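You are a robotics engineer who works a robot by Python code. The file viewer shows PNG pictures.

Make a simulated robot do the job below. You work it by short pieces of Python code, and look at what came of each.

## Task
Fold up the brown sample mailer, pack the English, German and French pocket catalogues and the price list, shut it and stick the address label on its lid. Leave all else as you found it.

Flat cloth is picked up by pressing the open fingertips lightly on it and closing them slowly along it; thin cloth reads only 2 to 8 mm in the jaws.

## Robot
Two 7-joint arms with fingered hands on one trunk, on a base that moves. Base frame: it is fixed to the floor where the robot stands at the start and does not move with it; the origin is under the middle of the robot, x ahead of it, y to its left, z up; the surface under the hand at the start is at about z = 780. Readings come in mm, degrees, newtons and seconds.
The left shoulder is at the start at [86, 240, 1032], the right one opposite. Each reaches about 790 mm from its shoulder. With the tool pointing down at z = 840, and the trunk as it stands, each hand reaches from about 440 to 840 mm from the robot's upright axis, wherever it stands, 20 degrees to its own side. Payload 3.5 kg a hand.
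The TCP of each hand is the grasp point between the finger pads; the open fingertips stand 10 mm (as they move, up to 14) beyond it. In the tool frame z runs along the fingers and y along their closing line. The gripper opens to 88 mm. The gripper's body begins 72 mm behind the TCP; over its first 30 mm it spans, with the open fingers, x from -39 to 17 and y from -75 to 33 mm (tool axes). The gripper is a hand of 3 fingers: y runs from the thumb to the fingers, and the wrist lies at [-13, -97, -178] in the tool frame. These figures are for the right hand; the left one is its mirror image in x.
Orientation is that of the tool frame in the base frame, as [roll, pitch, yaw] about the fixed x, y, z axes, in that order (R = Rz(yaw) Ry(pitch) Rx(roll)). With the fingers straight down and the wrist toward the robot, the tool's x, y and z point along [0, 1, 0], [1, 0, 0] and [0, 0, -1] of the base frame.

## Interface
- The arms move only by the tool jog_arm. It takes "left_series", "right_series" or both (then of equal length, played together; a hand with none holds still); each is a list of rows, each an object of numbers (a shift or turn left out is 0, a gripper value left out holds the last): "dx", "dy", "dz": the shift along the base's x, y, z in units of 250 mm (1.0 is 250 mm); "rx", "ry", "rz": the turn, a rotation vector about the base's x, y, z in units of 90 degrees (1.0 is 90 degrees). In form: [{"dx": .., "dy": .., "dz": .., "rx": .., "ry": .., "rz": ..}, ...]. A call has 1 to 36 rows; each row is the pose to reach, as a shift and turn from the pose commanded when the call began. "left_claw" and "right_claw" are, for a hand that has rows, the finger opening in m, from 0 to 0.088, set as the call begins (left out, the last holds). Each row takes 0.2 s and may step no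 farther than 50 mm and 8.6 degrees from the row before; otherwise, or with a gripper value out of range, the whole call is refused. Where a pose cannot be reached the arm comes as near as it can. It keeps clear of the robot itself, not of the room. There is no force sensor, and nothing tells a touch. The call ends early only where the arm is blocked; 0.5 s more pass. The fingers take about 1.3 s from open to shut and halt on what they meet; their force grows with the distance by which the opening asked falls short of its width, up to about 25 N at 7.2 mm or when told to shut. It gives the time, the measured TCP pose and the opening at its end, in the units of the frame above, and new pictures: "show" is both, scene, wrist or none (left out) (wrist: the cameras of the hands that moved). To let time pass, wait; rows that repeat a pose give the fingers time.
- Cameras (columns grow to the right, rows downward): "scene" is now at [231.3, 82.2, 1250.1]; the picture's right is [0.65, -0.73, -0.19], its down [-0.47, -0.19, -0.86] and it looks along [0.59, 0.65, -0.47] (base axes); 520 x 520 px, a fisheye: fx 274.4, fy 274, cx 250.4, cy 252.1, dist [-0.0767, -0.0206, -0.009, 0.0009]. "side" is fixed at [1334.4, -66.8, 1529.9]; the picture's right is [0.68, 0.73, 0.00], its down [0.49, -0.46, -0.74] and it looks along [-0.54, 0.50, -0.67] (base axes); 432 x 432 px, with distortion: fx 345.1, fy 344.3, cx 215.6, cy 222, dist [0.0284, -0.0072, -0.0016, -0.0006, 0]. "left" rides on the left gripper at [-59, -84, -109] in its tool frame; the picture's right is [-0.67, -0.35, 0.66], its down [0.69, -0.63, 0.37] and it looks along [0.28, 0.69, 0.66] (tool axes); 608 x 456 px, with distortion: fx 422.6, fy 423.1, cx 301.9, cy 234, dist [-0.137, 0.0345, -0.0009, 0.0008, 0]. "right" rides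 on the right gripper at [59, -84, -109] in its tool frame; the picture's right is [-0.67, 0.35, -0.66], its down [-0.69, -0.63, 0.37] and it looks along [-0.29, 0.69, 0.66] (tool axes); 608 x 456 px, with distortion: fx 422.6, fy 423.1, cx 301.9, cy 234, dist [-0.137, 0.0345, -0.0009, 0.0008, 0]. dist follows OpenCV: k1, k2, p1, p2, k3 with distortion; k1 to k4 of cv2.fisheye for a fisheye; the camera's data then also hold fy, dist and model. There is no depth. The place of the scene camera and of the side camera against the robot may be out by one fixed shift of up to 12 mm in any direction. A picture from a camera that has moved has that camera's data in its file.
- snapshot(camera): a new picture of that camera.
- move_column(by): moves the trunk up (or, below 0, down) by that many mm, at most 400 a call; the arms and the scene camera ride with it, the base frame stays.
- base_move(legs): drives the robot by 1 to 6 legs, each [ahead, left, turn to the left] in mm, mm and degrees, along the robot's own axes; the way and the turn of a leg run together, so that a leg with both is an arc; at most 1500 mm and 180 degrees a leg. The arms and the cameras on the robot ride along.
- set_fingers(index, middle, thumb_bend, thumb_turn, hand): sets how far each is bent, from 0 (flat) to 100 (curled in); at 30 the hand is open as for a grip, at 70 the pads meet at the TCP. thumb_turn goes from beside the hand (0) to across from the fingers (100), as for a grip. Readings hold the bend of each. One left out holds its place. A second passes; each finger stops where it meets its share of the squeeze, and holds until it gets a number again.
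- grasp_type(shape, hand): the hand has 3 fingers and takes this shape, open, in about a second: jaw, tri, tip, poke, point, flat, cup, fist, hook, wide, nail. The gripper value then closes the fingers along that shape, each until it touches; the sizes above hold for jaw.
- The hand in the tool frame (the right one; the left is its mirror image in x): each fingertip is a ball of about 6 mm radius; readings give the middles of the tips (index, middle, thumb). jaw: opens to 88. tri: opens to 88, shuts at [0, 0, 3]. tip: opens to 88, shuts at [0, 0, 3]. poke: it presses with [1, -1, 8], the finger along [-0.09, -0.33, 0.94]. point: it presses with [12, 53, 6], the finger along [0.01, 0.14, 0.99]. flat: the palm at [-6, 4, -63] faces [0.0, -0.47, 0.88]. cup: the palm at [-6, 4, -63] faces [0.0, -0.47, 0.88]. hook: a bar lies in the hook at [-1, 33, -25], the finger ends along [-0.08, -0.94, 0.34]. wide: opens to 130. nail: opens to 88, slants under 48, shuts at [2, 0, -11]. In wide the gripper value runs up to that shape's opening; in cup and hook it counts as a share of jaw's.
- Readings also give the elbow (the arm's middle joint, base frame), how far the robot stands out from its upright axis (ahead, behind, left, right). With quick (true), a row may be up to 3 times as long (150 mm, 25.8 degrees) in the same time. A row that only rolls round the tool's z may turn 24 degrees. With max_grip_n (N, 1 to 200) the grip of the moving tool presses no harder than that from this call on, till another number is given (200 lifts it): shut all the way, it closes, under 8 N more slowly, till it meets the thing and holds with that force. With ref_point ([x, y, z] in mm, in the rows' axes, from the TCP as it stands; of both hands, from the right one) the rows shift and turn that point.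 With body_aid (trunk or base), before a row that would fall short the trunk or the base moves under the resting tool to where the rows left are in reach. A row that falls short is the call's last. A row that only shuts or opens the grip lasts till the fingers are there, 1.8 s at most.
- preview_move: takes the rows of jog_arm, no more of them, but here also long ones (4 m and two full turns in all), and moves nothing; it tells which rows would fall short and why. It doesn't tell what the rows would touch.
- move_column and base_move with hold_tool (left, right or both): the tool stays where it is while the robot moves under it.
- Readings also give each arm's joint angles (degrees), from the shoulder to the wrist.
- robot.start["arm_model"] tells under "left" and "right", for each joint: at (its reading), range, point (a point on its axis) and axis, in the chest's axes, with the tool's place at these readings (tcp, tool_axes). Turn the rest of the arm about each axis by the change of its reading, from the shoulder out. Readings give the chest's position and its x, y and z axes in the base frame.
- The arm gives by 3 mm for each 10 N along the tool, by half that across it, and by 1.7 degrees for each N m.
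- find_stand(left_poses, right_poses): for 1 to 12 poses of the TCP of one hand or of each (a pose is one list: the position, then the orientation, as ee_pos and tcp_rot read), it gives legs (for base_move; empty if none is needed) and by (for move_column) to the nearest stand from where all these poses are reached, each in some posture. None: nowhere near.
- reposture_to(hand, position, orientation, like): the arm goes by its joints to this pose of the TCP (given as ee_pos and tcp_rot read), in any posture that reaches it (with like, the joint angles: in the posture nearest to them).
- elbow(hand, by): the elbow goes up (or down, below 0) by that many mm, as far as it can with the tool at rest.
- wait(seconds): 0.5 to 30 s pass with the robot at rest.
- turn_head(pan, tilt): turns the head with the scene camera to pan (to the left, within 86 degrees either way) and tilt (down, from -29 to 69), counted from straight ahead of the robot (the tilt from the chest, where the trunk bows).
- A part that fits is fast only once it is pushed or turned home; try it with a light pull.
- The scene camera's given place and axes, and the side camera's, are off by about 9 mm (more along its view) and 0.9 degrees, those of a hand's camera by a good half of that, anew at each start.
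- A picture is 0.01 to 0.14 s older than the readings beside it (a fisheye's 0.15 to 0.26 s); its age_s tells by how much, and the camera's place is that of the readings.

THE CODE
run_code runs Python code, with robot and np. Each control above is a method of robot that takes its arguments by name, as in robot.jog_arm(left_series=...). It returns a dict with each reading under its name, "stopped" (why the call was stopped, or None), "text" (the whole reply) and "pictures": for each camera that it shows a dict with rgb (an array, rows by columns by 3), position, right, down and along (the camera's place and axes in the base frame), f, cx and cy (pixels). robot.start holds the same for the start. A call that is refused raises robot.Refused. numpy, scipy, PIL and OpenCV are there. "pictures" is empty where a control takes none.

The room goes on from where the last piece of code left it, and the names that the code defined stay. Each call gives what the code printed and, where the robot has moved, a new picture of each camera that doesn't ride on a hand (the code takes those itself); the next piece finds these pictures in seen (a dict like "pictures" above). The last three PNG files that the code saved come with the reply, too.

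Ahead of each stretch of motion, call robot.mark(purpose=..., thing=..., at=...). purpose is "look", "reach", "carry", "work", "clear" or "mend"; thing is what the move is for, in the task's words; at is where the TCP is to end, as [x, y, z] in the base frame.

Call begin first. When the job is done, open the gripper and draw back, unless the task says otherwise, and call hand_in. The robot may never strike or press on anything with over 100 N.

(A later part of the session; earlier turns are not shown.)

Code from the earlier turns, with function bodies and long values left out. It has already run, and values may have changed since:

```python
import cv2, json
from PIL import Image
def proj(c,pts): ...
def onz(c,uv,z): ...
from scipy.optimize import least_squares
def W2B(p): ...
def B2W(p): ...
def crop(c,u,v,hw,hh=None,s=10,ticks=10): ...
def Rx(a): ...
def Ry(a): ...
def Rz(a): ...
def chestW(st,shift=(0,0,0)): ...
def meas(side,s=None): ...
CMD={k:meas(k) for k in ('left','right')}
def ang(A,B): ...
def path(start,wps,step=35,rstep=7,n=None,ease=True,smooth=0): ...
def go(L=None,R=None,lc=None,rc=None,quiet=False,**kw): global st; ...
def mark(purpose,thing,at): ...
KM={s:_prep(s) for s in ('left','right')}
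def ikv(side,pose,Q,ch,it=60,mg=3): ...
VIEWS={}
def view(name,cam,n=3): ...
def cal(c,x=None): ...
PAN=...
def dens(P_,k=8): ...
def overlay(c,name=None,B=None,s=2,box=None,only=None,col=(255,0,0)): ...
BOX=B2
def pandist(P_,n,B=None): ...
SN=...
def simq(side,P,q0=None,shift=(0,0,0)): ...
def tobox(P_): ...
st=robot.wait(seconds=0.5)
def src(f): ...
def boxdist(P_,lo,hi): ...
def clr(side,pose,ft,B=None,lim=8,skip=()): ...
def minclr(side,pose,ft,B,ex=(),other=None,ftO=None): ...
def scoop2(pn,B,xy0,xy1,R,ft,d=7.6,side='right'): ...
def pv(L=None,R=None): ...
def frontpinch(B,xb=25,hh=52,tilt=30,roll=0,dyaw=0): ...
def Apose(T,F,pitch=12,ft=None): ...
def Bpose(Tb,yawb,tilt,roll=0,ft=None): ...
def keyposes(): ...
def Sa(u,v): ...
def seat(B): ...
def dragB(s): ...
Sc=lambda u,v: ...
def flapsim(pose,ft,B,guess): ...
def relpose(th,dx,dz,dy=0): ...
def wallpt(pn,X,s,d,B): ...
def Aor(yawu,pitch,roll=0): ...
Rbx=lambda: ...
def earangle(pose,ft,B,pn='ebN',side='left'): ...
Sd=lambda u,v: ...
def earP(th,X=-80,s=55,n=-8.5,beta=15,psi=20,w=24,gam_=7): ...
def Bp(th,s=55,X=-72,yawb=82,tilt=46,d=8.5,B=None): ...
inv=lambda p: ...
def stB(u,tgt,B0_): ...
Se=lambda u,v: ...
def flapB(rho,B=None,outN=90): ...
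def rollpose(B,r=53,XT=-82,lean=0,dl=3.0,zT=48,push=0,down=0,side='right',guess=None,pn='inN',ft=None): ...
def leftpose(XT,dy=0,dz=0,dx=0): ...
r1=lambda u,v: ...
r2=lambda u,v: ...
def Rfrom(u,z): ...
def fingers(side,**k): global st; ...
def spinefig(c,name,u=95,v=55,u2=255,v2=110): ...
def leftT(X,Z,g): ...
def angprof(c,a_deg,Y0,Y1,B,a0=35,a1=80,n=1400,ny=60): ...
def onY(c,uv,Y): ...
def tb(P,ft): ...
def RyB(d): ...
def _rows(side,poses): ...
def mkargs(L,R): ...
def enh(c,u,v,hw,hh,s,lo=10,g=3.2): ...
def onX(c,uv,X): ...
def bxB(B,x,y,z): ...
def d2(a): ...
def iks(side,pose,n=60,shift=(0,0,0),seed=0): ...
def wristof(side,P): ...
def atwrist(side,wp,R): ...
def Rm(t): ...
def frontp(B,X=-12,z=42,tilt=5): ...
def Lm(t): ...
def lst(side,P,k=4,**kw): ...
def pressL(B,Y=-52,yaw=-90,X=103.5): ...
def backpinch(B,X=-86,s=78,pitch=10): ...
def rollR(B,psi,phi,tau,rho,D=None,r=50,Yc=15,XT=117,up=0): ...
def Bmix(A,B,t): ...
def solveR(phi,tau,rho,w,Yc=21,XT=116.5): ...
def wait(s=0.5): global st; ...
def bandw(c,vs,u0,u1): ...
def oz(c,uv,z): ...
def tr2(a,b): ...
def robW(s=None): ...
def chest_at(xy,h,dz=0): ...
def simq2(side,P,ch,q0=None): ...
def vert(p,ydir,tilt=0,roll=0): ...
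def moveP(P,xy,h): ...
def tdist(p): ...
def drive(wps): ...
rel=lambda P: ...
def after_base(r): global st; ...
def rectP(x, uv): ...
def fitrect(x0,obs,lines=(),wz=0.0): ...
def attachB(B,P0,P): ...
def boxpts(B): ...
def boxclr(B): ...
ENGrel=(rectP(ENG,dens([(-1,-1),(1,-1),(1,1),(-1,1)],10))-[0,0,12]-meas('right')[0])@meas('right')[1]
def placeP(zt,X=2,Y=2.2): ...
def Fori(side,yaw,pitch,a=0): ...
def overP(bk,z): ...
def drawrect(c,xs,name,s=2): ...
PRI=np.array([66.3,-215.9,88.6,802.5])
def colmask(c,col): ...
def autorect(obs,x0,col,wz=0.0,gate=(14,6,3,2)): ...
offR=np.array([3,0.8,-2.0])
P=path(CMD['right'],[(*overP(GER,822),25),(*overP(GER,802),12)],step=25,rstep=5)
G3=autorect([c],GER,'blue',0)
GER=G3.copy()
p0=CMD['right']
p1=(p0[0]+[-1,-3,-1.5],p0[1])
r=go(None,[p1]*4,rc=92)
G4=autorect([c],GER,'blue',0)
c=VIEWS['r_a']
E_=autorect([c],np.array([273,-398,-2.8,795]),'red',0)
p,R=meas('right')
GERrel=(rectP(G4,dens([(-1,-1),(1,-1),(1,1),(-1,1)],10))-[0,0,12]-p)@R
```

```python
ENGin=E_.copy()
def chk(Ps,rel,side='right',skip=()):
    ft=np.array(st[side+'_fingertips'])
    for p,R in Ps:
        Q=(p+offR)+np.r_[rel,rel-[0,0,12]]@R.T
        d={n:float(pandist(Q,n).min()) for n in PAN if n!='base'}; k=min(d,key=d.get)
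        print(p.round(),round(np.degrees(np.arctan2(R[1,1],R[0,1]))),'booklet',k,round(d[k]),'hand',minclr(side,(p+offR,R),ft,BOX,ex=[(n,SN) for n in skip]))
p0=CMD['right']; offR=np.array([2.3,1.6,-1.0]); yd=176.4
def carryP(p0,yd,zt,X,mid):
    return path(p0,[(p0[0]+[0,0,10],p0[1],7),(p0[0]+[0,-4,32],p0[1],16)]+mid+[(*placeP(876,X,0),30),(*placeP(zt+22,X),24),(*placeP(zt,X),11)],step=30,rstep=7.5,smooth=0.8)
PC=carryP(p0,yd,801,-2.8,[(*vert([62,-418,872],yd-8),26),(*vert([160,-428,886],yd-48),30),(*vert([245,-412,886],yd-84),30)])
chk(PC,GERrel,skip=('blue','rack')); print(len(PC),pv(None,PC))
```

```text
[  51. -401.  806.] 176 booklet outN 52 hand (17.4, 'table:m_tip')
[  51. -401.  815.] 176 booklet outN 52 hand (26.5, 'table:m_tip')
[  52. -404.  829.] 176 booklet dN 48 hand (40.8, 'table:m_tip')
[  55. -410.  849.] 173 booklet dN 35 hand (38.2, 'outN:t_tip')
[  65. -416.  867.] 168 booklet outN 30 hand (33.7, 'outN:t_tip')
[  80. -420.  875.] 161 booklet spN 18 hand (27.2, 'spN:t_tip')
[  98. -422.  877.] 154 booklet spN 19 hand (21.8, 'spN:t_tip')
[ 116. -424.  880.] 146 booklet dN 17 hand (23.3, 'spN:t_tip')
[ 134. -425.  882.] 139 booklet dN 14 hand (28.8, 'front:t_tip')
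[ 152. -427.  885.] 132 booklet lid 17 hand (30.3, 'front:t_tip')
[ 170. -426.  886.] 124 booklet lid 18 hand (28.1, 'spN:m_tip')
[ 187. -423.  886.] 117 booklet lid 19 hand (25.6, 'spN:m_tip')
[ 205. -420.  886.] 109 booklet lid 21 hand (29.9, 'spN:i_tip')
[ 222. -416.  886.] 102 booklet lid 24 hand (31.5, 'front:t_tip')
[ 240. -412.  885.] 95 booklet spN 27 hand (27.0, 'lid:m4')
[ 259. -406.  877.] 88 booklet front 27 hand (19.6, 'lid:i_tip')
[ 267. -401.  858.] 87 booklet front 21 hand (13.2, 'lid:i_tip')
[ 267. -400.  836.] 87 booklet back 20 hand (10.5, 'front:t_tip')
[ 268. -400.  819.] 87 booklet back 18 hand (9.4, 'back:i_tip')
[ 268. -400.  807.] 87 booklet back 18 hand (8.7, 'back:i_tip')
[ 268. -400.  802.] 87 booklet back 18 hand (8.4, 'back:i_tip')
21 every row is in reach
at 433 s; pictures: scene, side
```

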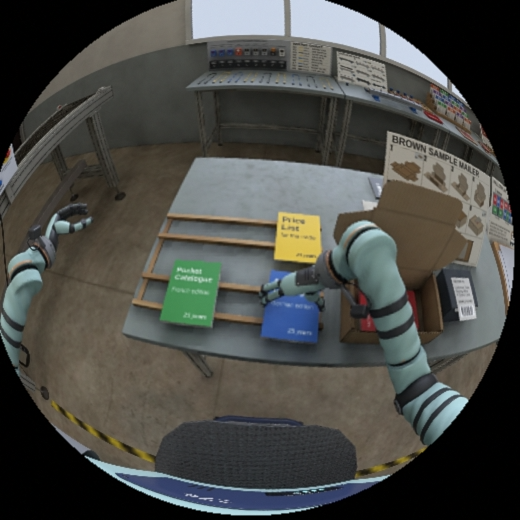

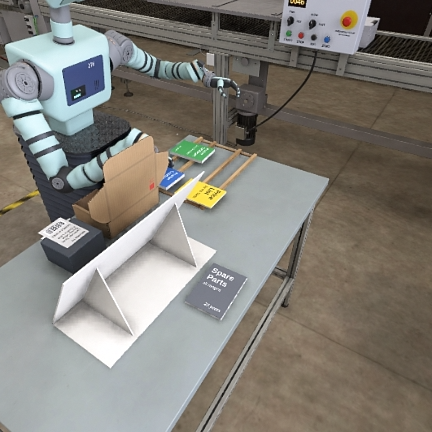

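```python
def heldrel(c,col,rel0):
    """fit the cover in the tool frame; rel0=(x,y,angle,ztop) ; returns top centre in tool frame and tilt"""
    cc=cal(c); p,R=meas('right',c['st']); P_=colmask(c,col); ring=dens([(-1,-1),(1,-1),(1,1),(-1,1)],120)*[74,52.5]
    def pts(x): return p+(np.c_[ring,np.zeros(len(ring))]@(Rz(x[2])@Ry(x[4])@Rx(x[5])).T+[x[0],x[1],x[3]])@R.T
    def res(x):
        Q=np.nan_to_num(proj(cc,W2B(pts(x))),nan=1e4); T=np.roll(Q,-1,0)-Q; T/=np.linalg.norm(T,axis=1)[:,None]+1e-9
        i=((P_[:,None]-Q[None])**2).sum(2).argmin(1); e=P_-Q[i]; d=T[i,0]*e[:,1]-T[i,1]*e[:,0]
        return np.where(np.linalg.norm(e,axis=1)>np.abs(d)+4,np.linalg.norm(e,axis=1),d)
    x=np.array(rel0,float)
    for g in (20,8,3,2):
        k=np.abs(res(x))<g
        if k.sum()<50: return x,0
        x=least_squares(lambda x:np.r_[res(x)[k],0.5*(x[:4]-rel0[:4]),0.5*x[5]],x,loss='soft_l1',diff_step=None,x_scale=1.0).x
    return x.round(1),int(k.sum())
x0,n0=heldrel(VIEWS['r_g3'],'blue',np.array([-3.3,-1.7,0,-7.4,0,0])); print(x0,n0)
mark('carry','German pocket catalogue',[270,-398,801])
r=go(None,PC[:3],quiet=True); print(r['stopped'],r['right_gripper_width'])
c=view('r_g4','right',1); x1,n1=heldrel(c,'blue',x0); print(x1,n1)
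if n1>300 and abs(x1[4])<5 and abs(x1[3]-x0[3])<3 and not r['stopped']:
    r=go(None,PC[3:]); print(r['stopped'])
    c=view('r_g5','right'); print(heldrel(c,'blue',x1)); G5=autorect([c],ENGin+[0,0,0,13],'blue',0); print(tobox(np.r_[G5[:2],G5[3]]))
Image.fromarray(np.asarray(c['rgb'])).save('h.png')
```

```text
[ -4.1  -3.5   0.1 -11.3   0.5   2.9] 615
  >> right joints allow a turn about the tool's z of: [90.0, -240.0]
None 99.0
[-1.3 -3.   0.4 -9.2 -0.8  3. ] 603
  >> right joints allow a turn about the tool's z of: [70.0, -300.0]
left tcp [-369.  -332.8  965.3] off [1.  2.2 0.3] ang 0.2 w 35.3 q [ -5.  58.  14. 125.  40. -42. 122.] elbow [-480. -802.  956.]
    tips [[-384.8, -314.6, 969.1], [-387.8, -317.3, 955.8], [-349.6, -347.2, 964.5]] tool [[-4.9, 23.8, 2.4], [9.0, 24.3, 3.2], [0.2, -24.1, 1.6]] [54.0, 54.0, 55.0, 100.0]
right tcp [ 269.1 -397.4  802.2] off [1.5 2.3 0.2] ang 0.3 w 100.1 q [  12.   34.   -9.  132.   52. -109.   68.] elbow [ 420. -717.  858.]
    tips [[265.6, -341.7, 804.0], [280.7, -343.0, 801.1], [265.4, -454.0, 804.6]] tool [[6.0, 55.5, -1.6], [-9.2, 54.9, 1.3], [1.1, -56.7, -2.6]] [26.0, 27.0, 5.0, 98.0]
None
(array([ -2.2,  -1.7,   0.3, -11. ,   0.7,   3.6]), 609)
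blue [ 270.3 -396.7   -3.4  808.3] n 596 of 859 rms 0.46
[-2.4  3.7 25.9]
at 438 s; pictures: scene, side, h.png
```

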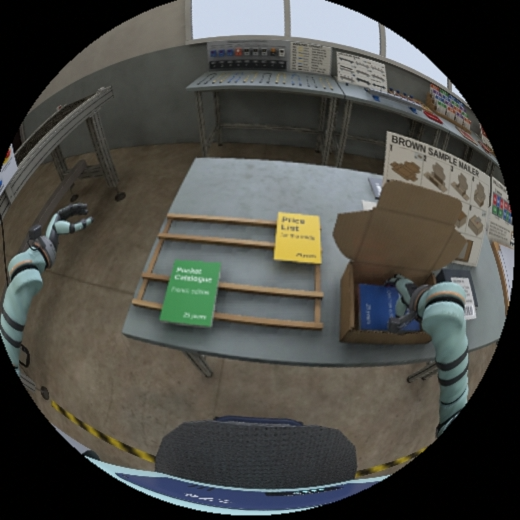

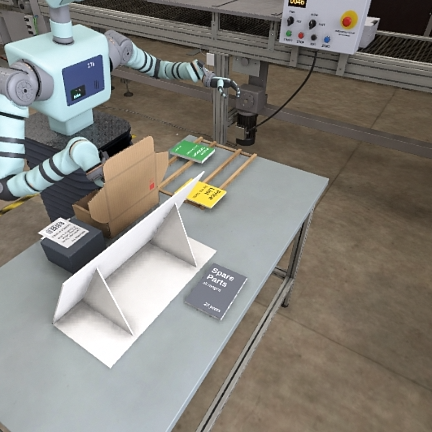

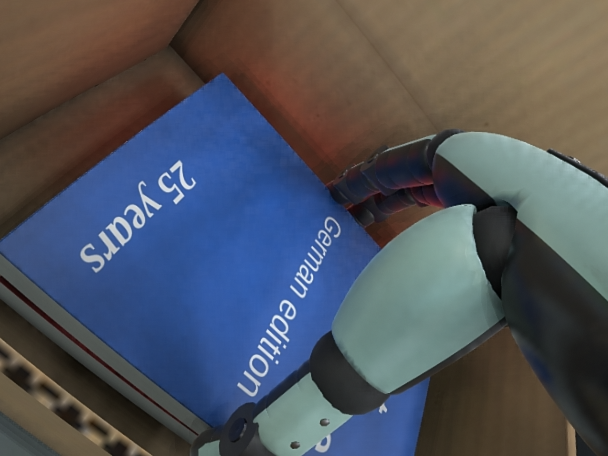

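```python
p0=CMD['right']; FRE=np.array([-149.7,-385,91.3,808.])
def outP(p0,wps): return [(p0[0]+[0,0,-0.7],p0[1])]+path(p0,[(p0[0]+[0,0,12],p0[1],12),(np.r_[p0[0][:2]+[-2,0],874],p0[1],30)]+wps,step=40,rstep=7.7,smooth=0.7)
PO=outP(p0,[(*vert([235,-404,884],99),30),(*vert([120,-402,886],136),40),(*vert([-40,-392,872],166),42),(*overP(FRE,848),42)])
ft=np.array([[5.5,60.3,-3.9],[-10.4,61,-3],[0.5,-61.3,-4.8]])
for p,R in PO: print(p.round(),round(np.degrees(np.arctan2(R[1,1],R[0,1]))),minclr('right',(p+offR,R),ft,BOX,ex=[('blue',SN)],other=meas('left'),ftO=np.array(st['left_fingertips'])))
print(pv(None,PO+[overP(FRE,801)]))
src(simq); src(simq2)
```

```text
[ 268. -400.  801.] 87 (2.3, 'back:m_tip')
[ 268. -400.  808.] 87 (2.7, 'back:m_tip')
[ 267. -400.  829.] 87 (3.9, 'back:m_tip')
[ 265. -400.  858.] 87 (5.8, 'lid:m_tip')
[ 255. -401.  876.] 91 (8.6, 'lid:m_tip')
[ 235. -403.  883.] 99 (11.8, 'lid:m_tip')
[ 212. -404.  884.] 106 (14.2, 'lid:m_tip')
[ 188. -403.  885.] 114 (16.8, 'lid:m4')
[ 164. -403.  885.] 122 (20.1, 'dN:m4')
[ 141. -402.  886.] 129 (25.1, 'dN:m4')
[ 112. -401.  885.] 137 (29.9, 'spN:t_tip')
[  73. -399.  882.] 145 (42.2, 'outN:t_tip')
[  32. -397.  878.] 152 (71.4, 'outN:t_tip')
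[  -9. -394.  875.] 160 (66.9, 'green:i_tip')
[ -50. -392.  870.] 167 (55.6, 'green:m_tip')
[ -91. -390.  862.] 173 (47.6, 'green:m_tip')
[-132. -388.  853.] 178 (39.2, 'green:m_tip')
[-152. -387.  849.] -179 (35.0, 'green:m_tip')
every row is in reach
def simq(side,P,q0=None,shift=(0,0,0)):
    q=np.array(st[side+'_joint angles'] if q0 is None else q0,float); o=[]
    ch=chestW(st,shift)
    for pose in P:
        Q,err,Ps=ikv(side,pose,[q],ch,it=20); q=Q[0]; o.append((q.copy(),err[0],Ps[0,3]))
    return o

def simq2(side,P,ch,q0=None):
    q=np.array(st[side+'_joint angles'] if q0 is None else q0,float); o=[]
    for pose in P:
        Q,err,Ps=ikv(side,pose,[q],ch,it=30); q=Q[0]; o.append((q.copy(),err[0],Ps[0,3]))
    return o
at 438 s; pictures: scene, side
```

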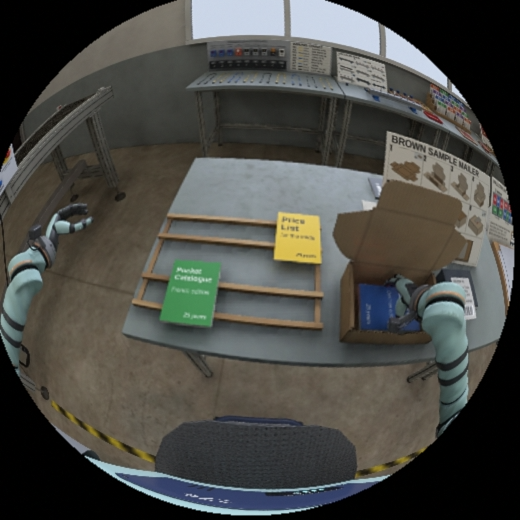

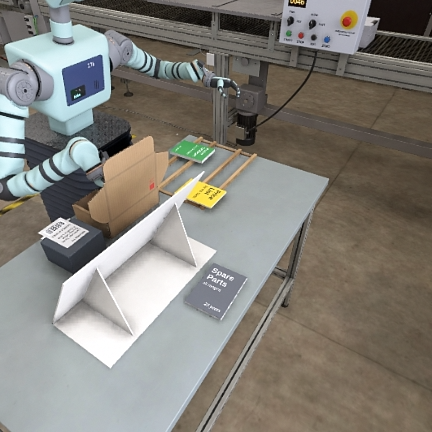

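```python
PO=[(p+[0,-1.2,0],R) for p,R in PO]
mark('reach','French pocket catalogue',[-150,-385,801])
r=go(None,PO,rc=109); print(r['stopped'])
c=view('r_f','right'); F3=autorect([c],FRE,'green',0); drawrect(c,[F3],'Sa.png')
c=view('sc_f','scene'); overlay(c,'Sb.png',s=5,box=(290,140,490,360))
```

```text
>> right joints allow a turn about the tool's z of: [90.0, -60.0]
left tcp [-369.3 -333.   965.4] off [0.7 2.  0.4] ang 0.2 w 35.3 q [ -5.  58.  14. 126.  40. -42. 122.] elbow [-478. -803.  957.]
    tips [[-385.0, -314.7, 969.2], [-388.0, -317.5, 955.9], [-349.9, -347.3, 964.6]] tool [[-4.9, 23.8, 2.4], [9.0, 24.3, 3.2], [0.2, -24.1, 1.6]] [54.0, 54.0, 55.0, 100.0]
right tcp [-150.4 -386.4  845.9] off [ 1.6  1.4 -3.1] ang 0.3 w 108.9 q [ 68.   6. -47.  79.  87. -86.   3.] elbow [ 202. -491.  960.]
    tips [[-209.8, -393.3, 849.9], [-211.7, -379.0, 848.8], [-89.9, -384.7, 850.5]] tool [[5.2, 59.5, -3.9], [-9.1, 61.0, -2.8], [0.0, -60.6, -4.7]] [23.0, 23.0, 0.0, 100.0]
None
green [-149.8 -384.9   91.4  808.1] n 565 of 837 rms 0.35
at 442 s; pictures: scene, side, Sa.png, Sb.png
```

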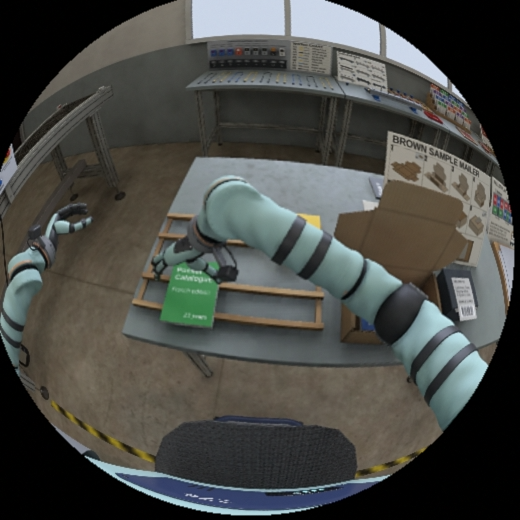

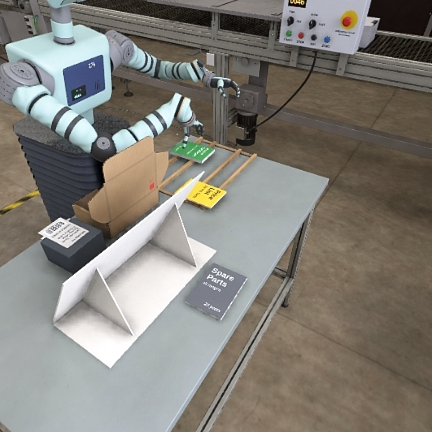

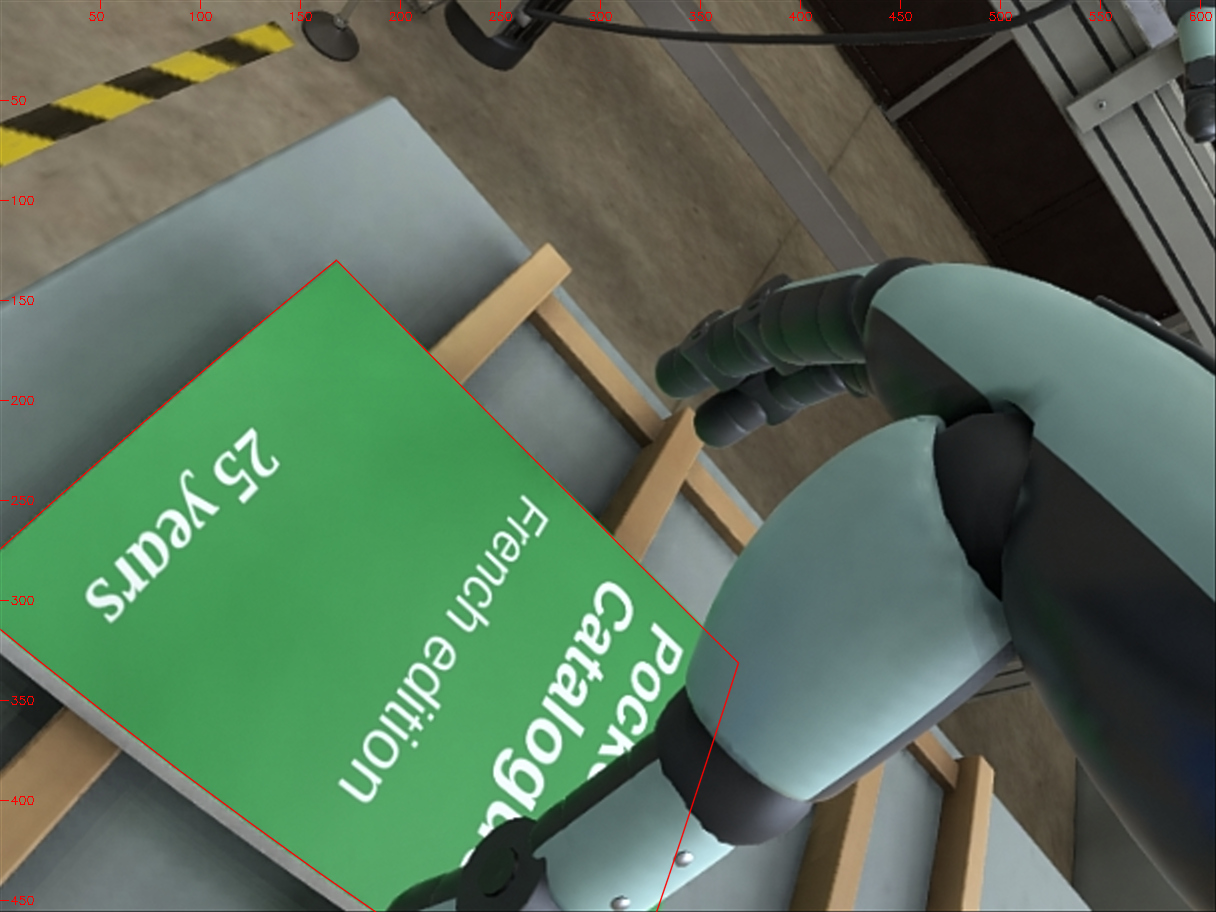

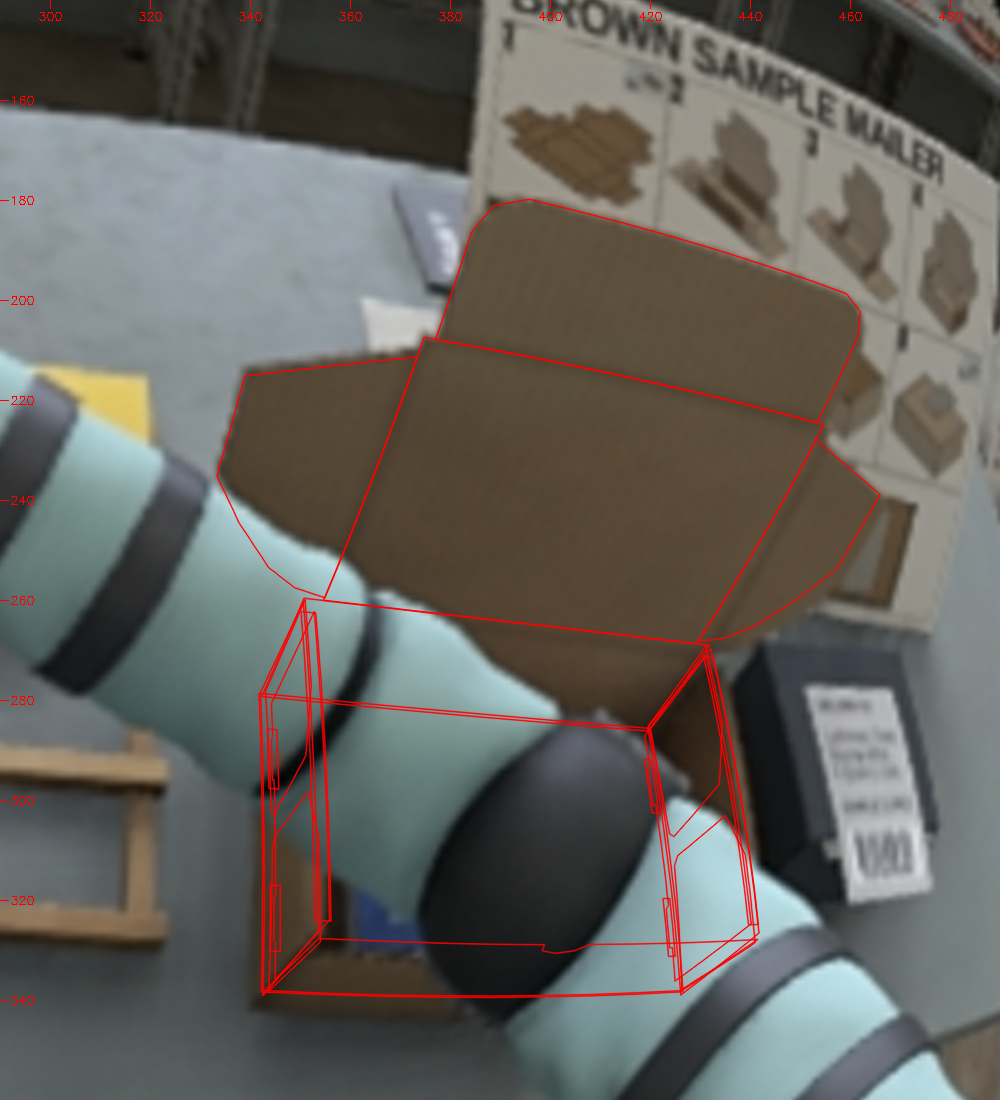

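```python
FRE=F3.copy(); offR=np.array([1.6,2.2,-2.6]); tg=FRE+[-1.5,-2.5,0,0]
P=path(CMD['right'],[(*overP(tg,820),22),(*overP(tg,802),12)],step=25,rstep=5); print(len(P),pv(None,P))
r=go(None,P,rc=120); print(r['stopped'])
c=view('r_f2','right'); F4=autorect([c],FRE,'green',0)
p,R=meas('right'); e=np.r_[F4[:2]+[-1.7,-2.3],800.8]-p; print(e)
if np.abs(e).max()<5 and not r['stopped']:
    p1=(CMD['right'][0]+e,CMD['right'][1]); r=go(None,[p1]*4,rc=92); print(r['stopped'])
    c=view('r_f3','right'); F4=autorect([c],FRE,'green',0)
drawrect(c,[F4],'Sa.png')
```

```text
4 every row is in reach
  >> right joints allow a turn about the tool's z of: [80.0, -50.0]
left tcp [-369.6 -332.9  965.2] off [0.4 2.1 0.2] ang 0.2 w 35.3 q [ -5.  58.  14. 125.  40. -42. 122.] elbow [-478. -803.  957.]
    tips [[-385.3, -314.6, 969.0], [-388.3, -317.4, 955.7], [-350.2, -347.2, 964.4]] tool [[-4.9, 23.8, 2.4], [9.0, 24.3, 3.2], [0.2, -24.1, 1.6]] [54.0, 54.0, 55.0, 100.0]
right tcp [-150.5 -387.2  804.8] off [2.5 2.4 0.2] ang 0.2 w 119.8 q [ 64.   4. -48.  75.  83. -81.  -3.] elbow [ 202. -501.  942.]
    tips [[-215.3, -394.1, 813.4], [-216.1, -379.1, 812.2], [-85.0, -386.1, 812.5]] tool [[5.2, 65.0, -8.4], [-9.8, 65.4, -7.2], [0.6, -65.5, -7.9]] [18.0, 19.0, 0.0, 100.0]
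None
green [-148.8 -386.3   91.2  807.5] n 646 of 967 rms 0.33
[-0.1 -1.3 -4. ]
  >> right joints allow a turn about the tool's z of: [80.0, -50.0]
left tcp [-369.6 -333.1  965.2] off [0.4 1.9 0.2] ang 0.2 w 35.3 q [ -5.  58.  14. 125.  40. -42. 122.] elbow [-478. -803.  957.]
    tips [[-385.4, -314.8, 969.0], [-388.4, -317.6, 955.7], [-350.2, -347.4, 964.4]] tool [[-4.9, 23.8, 2.4], [9.0, 24.3, 3.2], [0.2, -24.1, 1.6]] [54.0, 54.0, 55.0, 100.0]
right tcp [-150.3 -390.   799.9] off [ 2.7  1.  -0.7] ang 0.2 w 103.3 q [ 63.   4. -49.  75.  82. -81.  -3.] elbow [ 203. -508.  939.]
    tips [[-205.9, -395.7, 802.2], [-205.2, -382.6, 800.0], [-92.4, -389.2, 803.3]] tool [[4.2, 55.7, -2.1], [-8.8, 54.7, 0.1], [0.7, -57.9, -3.6]] [27.0, 27.0, 0.0, 100.0]
None
green [-149.4 -385.1   91.2  807.9] n 612 of 867 rms 0.39
at 445 s; pictures: scene, side, Sa.png
```

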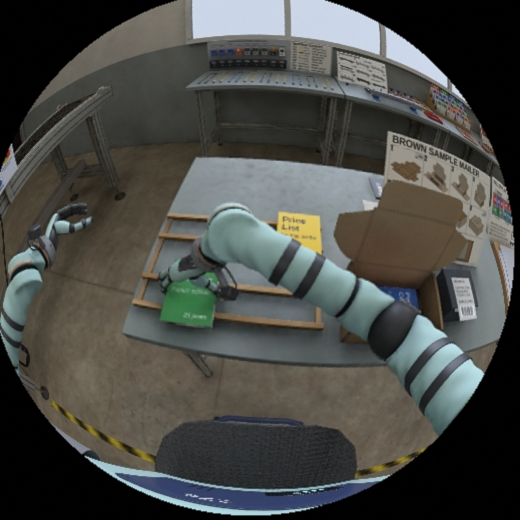

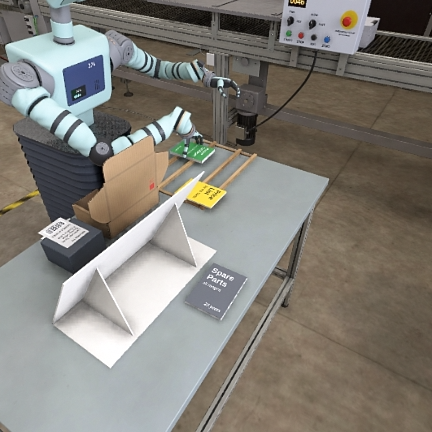

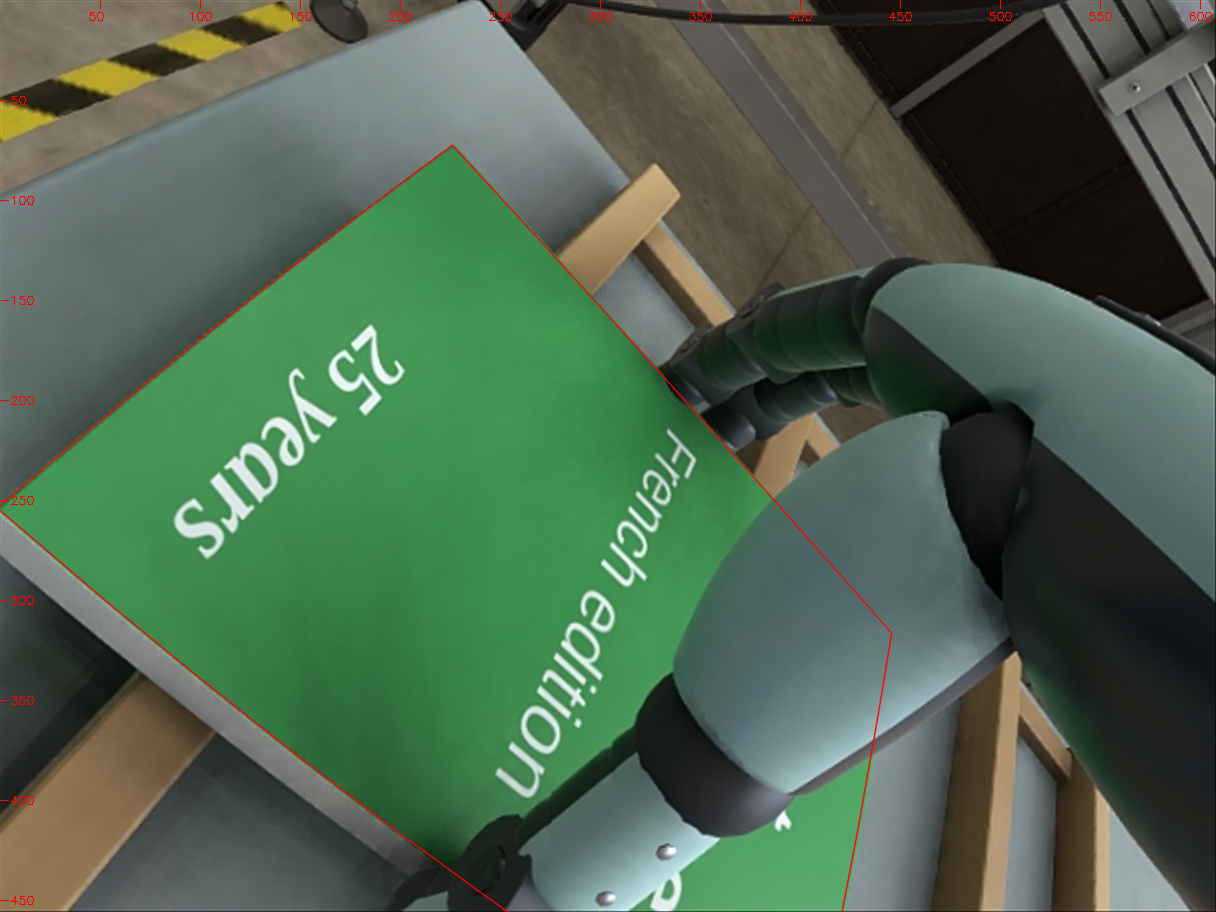

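```python
p,R=meas('right'); FRErel=(rectP(F4,dens([(-1,-1),(1,-1),(1,1),(-1,1)],10))-[0,0,12]-p)@R; print(FRErel.mean(0))
p0=CMD['right']; offR=np.array([1.8,2.0,-0.3]); yd=181.3
PC=carryP(p0,yd,812.5,-2.8,[(*vert([-105,-400,862],yd-9),32),(*vert([20,-418,880],yd-33),36),(*vert([160,-428,886],yd-62),36),(*vert([245,-412,886],yd-89),30)])
PC=[(p+([0,-1,0] if i>len(PC)-7 else 0),R) for i,(p,R) in enumerate(PC)]
chk(PC,FRErel,skip=('blue','green','rack')); print(len(PC),pv(None,PC))
```

```text
[-4.9 -1.1  4. ]
[-153. -391.  804.] -179 booklet dN 238 hand (17.3, 'table:m_tip')
[-153. -392.  813.] -179 booklet dN 235 hand (26.1, 'table:m_tip')
[-151. -394.  826.] -179 booklet dN 228 hand (39.4, 'table:m_tip')
[-137. -397.  842.] 179 booklet dN 206 hand (55.1, 'table:m_tip')
[-111. -400.  856.] 174 booklet dN 171 hand (69.7, 'table:m_tip')
[ -80. -404.  865.] 167 booklet dN 133 hand (78.8, 'table:m_tip')
[ -46. -409.  871.] 161 booklet dN 98 hand (83.8, 'table:m_tip')
[ -12. -413.  875.] 154 booklet dN 73 hand (88.7, 'table:m_tip')
[  22. -418.  879.] 148 booklet outN 56 hand (85.4, 'outN:t_tip')
[  57. -421.  882.] 141 booklet spN 28 hand (58.6, 'outN:t_tip')
[  92. -423.  883.] 133 booklet dN 19 hand (36.9, 'spN:t_tip')
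[ 126. -426.  885.] 126 booklet dN 17 hand (29.7, 'spN:t_tip')
[ 158. -426.  886.] 119 booklet lid 21 hand (32.1, 'front:t_tip')
[ 183. -424.  886.] 112 booklet lid 22 hand (27.3, 'spN:m_tip')
[ 206. -419.  886.] 105 booklet lid 24 hand (32.3, 'front:t_tip')
[ 229. -415.  886.] 97 booklet lid 27 hand (29.5, 'lid:m4')
[ 252. -410.  881.] 91 booklet spN 28 hand (23.2, 'lid:i_tip')
[ 266. -404.  867.] 87 booklet front 23 hand (15.3, 'lid:i_tip')
[ 268. -402.  846.] 87 booklet front 21 hand (11.7, 'back:i_tip')
[ 268. -401.  829.] 87 booklet back 20 hand (10.2, 'back:i_tip')
[ 268. -401.  818.] 87 booklet back 19 hand (9.5, 'back:i_tip')
[ 268. -401.  813.] 87 booklet back 19 hand (9.2, 'back:i_tip')
22 every row is in reach
at 445 s; pictures: scene, side
```

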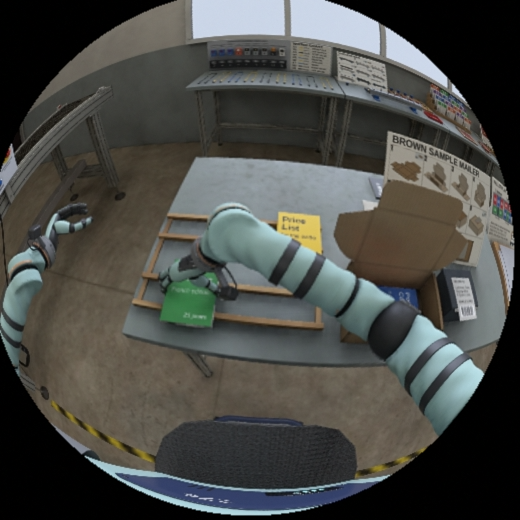

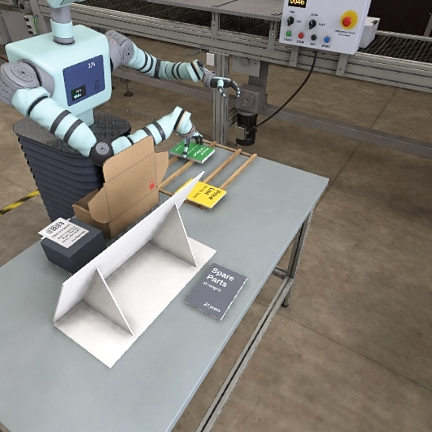

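```python
x0,n0=heldrel(VIEWS['r_f3'],'green',np.array([-4.9,-1.1,0,-8,0,0])); print(x0,n0)
mark('carry','French pocket catalogue',[270,-399,812.5])
r=go(None,PC[:3],quiet=True); print(r['stopped'],r['right_gripper_width'])
c=view('r_f4','right',1); x1,n1=heldrel(c,'green',x0); print(x1,n1)
if n1>300 and abs(x1[4])<5 and abs(x1[3]-x0[3])<3.5 and not r['stopped']:
    r=go(None,PC[3:]); print(r['stopped'])
    c=view('r_f5','right'); print(heldrel(c,'green',x1)); F5=autorect([c],ENGin+[0,0,0,25],'green',0); print(tobox(np.r_[F5[:2],F5[3]]))
Image.fromarray(np.asarray(c['rgb'])).save('h.png')
```

```text
[-5.1 -1.6  0.2 -9.2  0.3  1.1] 616
  >> right joints allow a turn about the tool's z of: [90.0, -60.0]
None 100.7
[-4.3 -1.9  0.2 -7.9 -1.1  1.6] 594
  >> right joints allow a turn about the tool's z of: [40.0, -300.0]
left tcp [-369.1 -333.4  965.5] off [0.9 1.6 0.5] ang 0.2 w 35.3 q [ -5.  58.  14. 125.  40. -42. 122.] elbow [-478. -803.  957.]
    tips [[-384.8, -315.1, 969.3], [-387.8, -317.8, 956.0], [-349.7, -347.7, 964.7]] tool [[-4.9, 23.8, 2.4], [9.0, 24.3, 3.2], [0.2, -24.1, 1.6]] [54.0, 54.0, 55.0, 100.0]
right tcp [ 269.6 -399.5  812.8] off [1.6 1.7 0. ] ang 0.3 w 100.9 q [ 24.  64. -30. 134.  56. -95.  93.] elbow [ 514. -663.  975.]
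    tips [[267.1, -342.7, 813.8], [282.0, -345.8, 813.8], [266.4, -457.5, 815.5]] tool [[5.2, 56.6, -0.8], [-9.9, 54.2, -0.8], [0.5, -58.1, -2.9]] [27.0, 27.0, 4.0, 98.0]
None
(array([ -3. ,  -4.8,  -0.5, -15. ,   1.4,   6.8]), 554)
green [ 270.9 -399.5   -3.1  818.7] n 537 of 1000 rms 0.47
[-1.7  0.9 36.3]
at 450 s; pictures: scene, side, h.png
```

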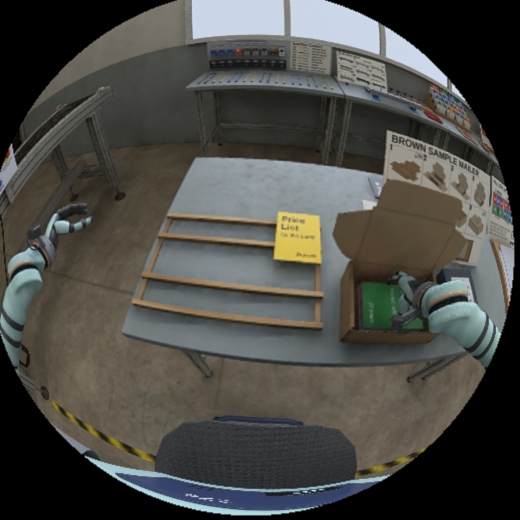

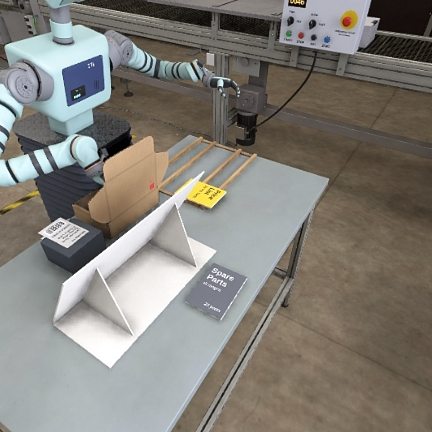

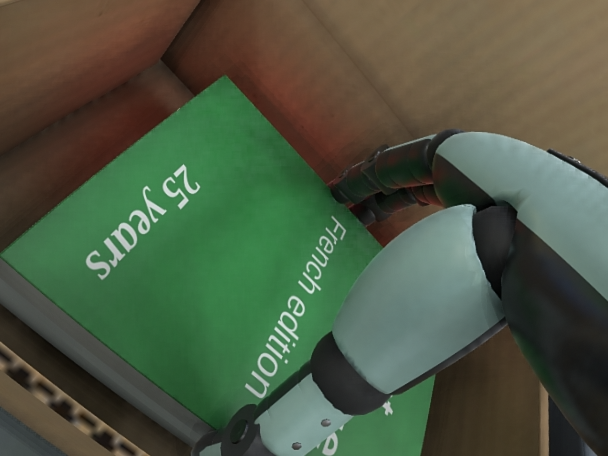

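```python
Y1=autorect([VIEWS['r_g'],VIEWS['r_g2'],VIEWS['r_g3']],PRI,'yellow',0)
c=VIEWS['r_g2']; o=crop(c,480,400,110,56,5,ticks=20); 
for dz,col in ((0,(255,0,0)),(-4,(0,255,0)),(-6,(0,255,255))):
    uv=(proj(cal(c),W2B(rectP(Y1+[0,0,0,dz],dens([(-1,-1),(1,-1),(1,1),(-1,1)],10))))-[370,344])*5
    for q in uv:
        if np.abs(q).max()<5000: cv2.circle(o,tuple(q.astype(int)),2,col,-1)
Image.fromarray(o).save('Sa.png')
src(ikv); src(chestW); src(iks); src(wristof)
for yd_,roll in ((178.6,0),(-1.4,0),(-1.4,8),(-1.4,-8),(-1.4,12),(-1.4,-12)):
    ps=vert([66,-216,800],yd_,0,roll); w=ps[0]+ps[1]@[-13,-97,-178]; print(yd_,roll,w.round(),np.linalg.norm(w-[260,-775,1110]).round())
```

```text
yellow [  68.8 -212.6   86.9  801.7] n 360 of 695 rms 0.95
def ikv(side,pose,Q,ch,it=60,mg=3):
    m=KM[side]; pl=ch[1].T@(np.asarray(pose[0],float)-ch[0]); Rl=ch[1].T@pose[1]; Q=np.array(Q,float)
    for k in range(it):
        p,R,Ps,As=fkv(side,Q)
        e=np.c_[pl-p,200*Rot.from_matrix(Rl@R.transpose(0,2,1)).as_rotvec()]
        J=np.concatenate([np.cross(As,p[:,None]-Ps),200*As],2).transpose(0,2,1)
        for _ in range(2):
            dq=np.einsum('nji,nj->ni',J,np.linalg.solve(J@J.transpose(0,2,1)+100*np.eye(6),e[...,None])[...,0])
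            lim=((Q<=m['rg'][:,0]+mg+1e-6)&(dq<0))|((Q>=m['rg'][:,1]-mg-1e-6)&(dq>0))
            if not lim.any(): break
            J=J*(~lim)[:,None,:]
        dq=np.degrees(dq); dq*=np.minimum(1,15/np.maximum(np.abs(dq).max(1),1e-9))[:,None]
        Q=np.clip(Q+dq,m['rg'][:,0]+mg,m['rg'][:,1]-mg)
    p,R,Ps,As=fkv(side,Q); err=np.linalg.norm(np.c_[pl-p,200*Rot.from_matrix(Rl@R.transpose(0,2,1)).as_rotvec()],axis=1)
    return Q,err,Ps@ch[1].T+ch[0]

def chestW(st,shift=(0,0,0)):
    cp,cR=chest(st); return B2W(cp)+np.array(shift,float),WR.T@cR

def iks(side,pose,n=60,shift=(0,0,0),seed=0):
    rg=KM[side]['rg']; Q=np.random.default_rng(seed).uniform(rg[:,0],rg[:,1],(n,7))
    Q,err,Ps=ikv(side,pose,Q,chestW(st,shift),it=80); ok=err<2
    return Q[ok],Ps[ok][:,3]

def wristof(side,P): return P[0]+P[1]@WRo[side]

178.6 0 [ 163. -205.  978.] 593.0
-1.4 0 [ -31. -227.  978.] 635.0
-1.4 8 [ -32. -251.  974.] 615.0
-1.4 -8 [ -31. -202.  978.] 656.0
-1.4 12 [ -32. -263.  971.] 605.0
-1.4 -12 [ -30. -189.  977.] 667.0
at 450 s; pictures: Sa.png
```

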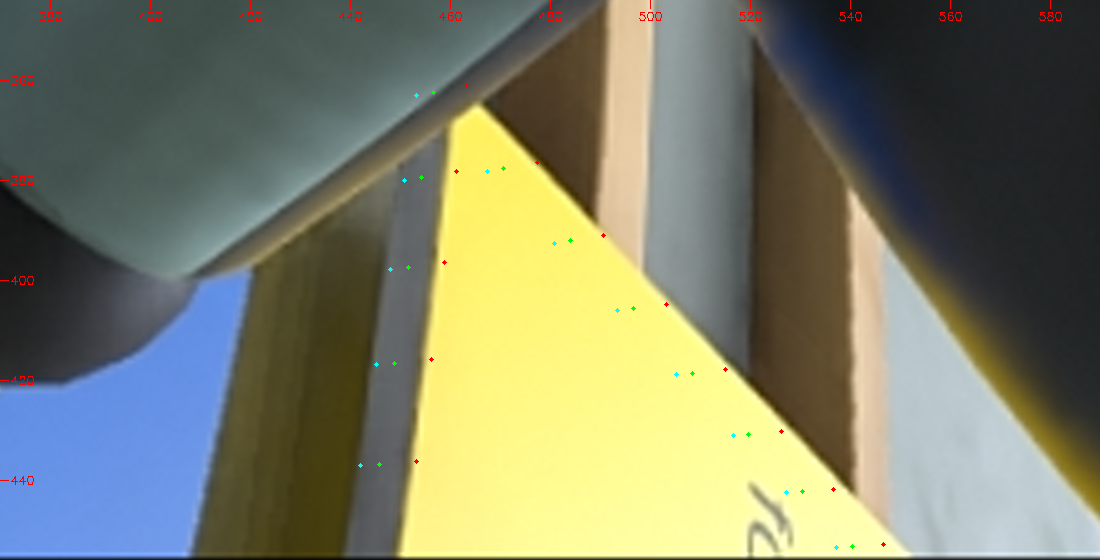

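```python
PRI=Y1.copy(); print(KM['left']['rg'])
c=VIEWS['r_g2']
for uv in [(491,350),(500,350),(489,388),(498,398),(540,385),(547,390),(541,442)]: print(uv,B2W(onz(cal(c),uv,796)).round(1))
offL=np.array([1,1.5,0.])
for roll in (6,8,10):
    A=vert([68.8,-212.6,800],-3.1,0,roll); Bx_=vert([272,-398,825],87.2,0,roll)
    print(roll,[np.linalg.norm(wristof('left',p)-[-220,-785,1110]).round() for p in (A,Bx_)])
A=vert([68.8,-212.6,850],-3.1,0,8)
print(ang(A[1],CMD['left'][1]))
P=path(CMD['left'],[(*A,40)],step=40,rstep=7.8)
P2=path(P[-1],[(*vert([68.8,-212.6,800],-3.1,0,8),25),(*vert([30,-260,880],5,0,8),30),(*vert([40,-400,885],30,0,8),35),(*vert([160,-428,886],60,0,8),35),(*vert([270,-400,880],87.2,0,8),35),(*vert([270,-400,825],87.2,0,8),25)],rstep=7.5)
for (p,R),(q,e,el) in zip(P+P2,simq('left',P+P2)): print(p.round(),q.round(),round(e,1),el.round())
print(pv(P,None)); print(pv(P[3::4]+P2[1::2],None))
```

```text
[[ -66.  170.]
 [ -23.  147.]
 [-147.  147.]
 [   2.  144.]
 [-164.  164.]
 [-164.  164.]
 [-172.  172.]]
(491, 350) [ -19.8 -245.4  796. ]
(500, 350) [ -26.9 -234.   796. ]
(489, 388) [   6.7 -245.9  796. ]
(498, 398) [   7.3 -234.9  796. ]
(540, 385) [ -34.6 -173.6  796. ]
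(547, 390) [ -37.1 -161.3  796. ]
(541, 442) [   8.2 -174.9  796. ]
6 [np.float64(617.0), np.float64(582.0)]
8 [np.float64(612.0), np.float64(587.0)]
10 [np.float64(606.0), np.float64(592.0)]
151.52417679612847
[-359. -332.  962.] [ -4.  59.  12. 123.  39. -38. 118.] 0.0 [-481. -796.  961.]
[-337. -326.  956.] [ -2.  62.   7. 122.  38. -32. 113.] 0.0 [-485. -785.  968.]
[-315. -320.  951.] [  1.  64.   2. 121.  37. -27. 107.] 0.0 [-490. -771.  977.]
[-293. -314.  945.] [  5.  67.  -4. 119.  35. -22. 102.] 0.0 [-495. -754.  988.]
[-271. -307.  939.] [ 11.  70. -11. 117.  35. -17.  97.] 0.0 [-498. -735. 1000.]
[-249. -301.  933.] [ 18.  73. -20. 115.  34. -13.  92.] 0.0 [-500. -712. 1014.]
[-227. -295.  928.] [ 26.  75. -30. 113.  34.  -9.  88.] 0.0 [-499. -688. 1029.]
[-205. -289.  922.] [ 36.  76. -41. 111.  34.  -5.  83.] 0.0 [-495. -661. 1046.]
[-184. -283.  916.] [ 48.  77. -54. 108.  33.  -1.  80.] 0.0 [-487. -633. 1065.]
[-162. -277.  910.] [ 60.  76. -68. 106.  32.   3.  77.] 0.0 [-476. -605. 1084.]
[-140. -271.  905.] [ 71.  73. -80. 102.  29.   6.  76.] 0.0 [-459. -577. 1103.]
[-118. -265.  899.] [ 81.  69. -90.  99.  25.   9.  77.] 0.0 [-439. -551. 1120.]
[ -96. -258.  893.] [ 89.  64. -99.  95.  21.  13.  77.] 0.0 [-414. -527. 1136.]
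[ -74. -252.  887.] [  95.   59. -106.   90.   18.   16.   78.] 0.0 [-386. -505. 1150.]
[ -52. -246.  882.] [ 100.   53. -111.   85.   14.   20.   78.] 0.0 [-354. -487. 1161.]
[ -30. -240.  876.] [ 104.   46. -116.   80.   11.   24.   79.] 0.0 [-320. -473. 1169.]
[  -8. -234.  870.] [ 107.   39. -120.   73.    7.   29.   79.] 0.0 [-284. -462. 1173.]
[  14. -228.  864.] [ 108.   32. -123.   66.    3.   34.   79.] 0.0 [-246. -455. 1172.]
[  36. -222.  859.] [ 109.   25. -126.   57.   -1.   40.   78.] 0.0 [-208. -452. 1165.]
[  58. -216.  853.] [ 109.   17. -129.   46.   -6.   49.   77.] 0.0 [-169. -454. 1149.]
[  69. -213.  850.] [ 108.   12. -131.   38.   -8.   54.   75.] 0.0 [-149. -457. 1136.]
[  69. -213.  838.] [ 106.   11. -131.   36.   -8.   54.   75.] 0.0 [-147. -457. 1125.]
[  69. -213.  814.] [ 102.    9. -131.   32.   -9.   55.   73.] 0.0 [-142. -460. 1101.]
[  64. -218.  810.] [ 104.   11. -130.   38.   -8.   50.   75.] 0.0 [-152. -457. 1112.]
[  53. -232.  832.] [ 110.   18. -130.   54.   -5.   40.   79.] 0.0 [-175. -454. 1156.]
[  42. -245.  855.] [ 115.   23. -130.   65.   -3.   34.   83.] 0.0 [-193. -457. 1192.]
[  31. -259.  878.] [ 120.   27. -131.   74.   -1.   29.   86.] 0.0 [-208. -464. 1223.]
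[  32. -291.  881.] [ 125.   30. -132.   87.    4.   16.   94.] 0.0 [-212. -474. 1249.]
[  35. -324.  882.] [ 129.   30. -133.   98.   10.    3.  101.] 0.0 [-210. -483. 1270.]
[  37. -358.  883.] [ 133.   30. -134.  108.   17.   -9.  109.] 0.0 [-203. -492. 1287.]
[  39. -391.  885.] [ 136.   29. -133.  116.   24.  -20.  116.] 0.0 [-193. -500. 1300.]
[  61. -405.  885.] [ 139.   23. -131.  117.   33.  -27.  123.] 0.0 [-158. -510. 1307.]
[  90. -412.  885.] [ 143.   15. -130.  114.   44.  -30.  128.] 0.0 [-113. -526. 1311.]
[ 119. -418.  886.] [ 148.    6. -129.  110.   56.  -30.  132.] 0.0 [ -68. -552. 1313.]
[ 148. -425.  886.] [ 154.   -3. -130.  104.   71.  -27.  131.] 0.0 [ -22. -589. 1310.]
[ 177. -424.  885.] [ 159.  -11. -131.   95.   96.  -24.  118.] 0.0 [  13. -620. 1296.]
[ 206. -416.  884.] [ 155.  -14. -129.   84.  115.  -35.  109.] 0.0 [  20. -610. 1274.]
[ 235. -409.  882.] [ 150.  -18. -127.   71.  127.  -48.  107.] 0.0 [  30. -603. 1245.]
[ 264. -402.  880.] [ 135.  -20. -115.   54.  122.  -72.  113.] 0.0 [  25. -572. 1191.]
[ 270. -400.  861.] [116. -20. -96.  48.  99. -91. 119.] 0.0 [   8. -545. 1128.]
[ 270. -400.  837.] [107. -20. -90.  49.  88. -95. 120.] 4.0 [  -2. -539. 1093.]
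[ 270. -400.  825.] [104. -20. -90.  49.  85. -94. 120.] 6.3 [  -5. -538. 1084.]
every row is in reach
left hand would fall short: row 13, 14, 15 (row 13: the arm would meet the other arm; short by 16.0 mm and 4.0 degrees; no clear posture reaches the last pose from here; it does with the base -71.0 mm ahead and -71.0 to the left; it does with the tool turned b
at 450 s; pictures: scene, side
```

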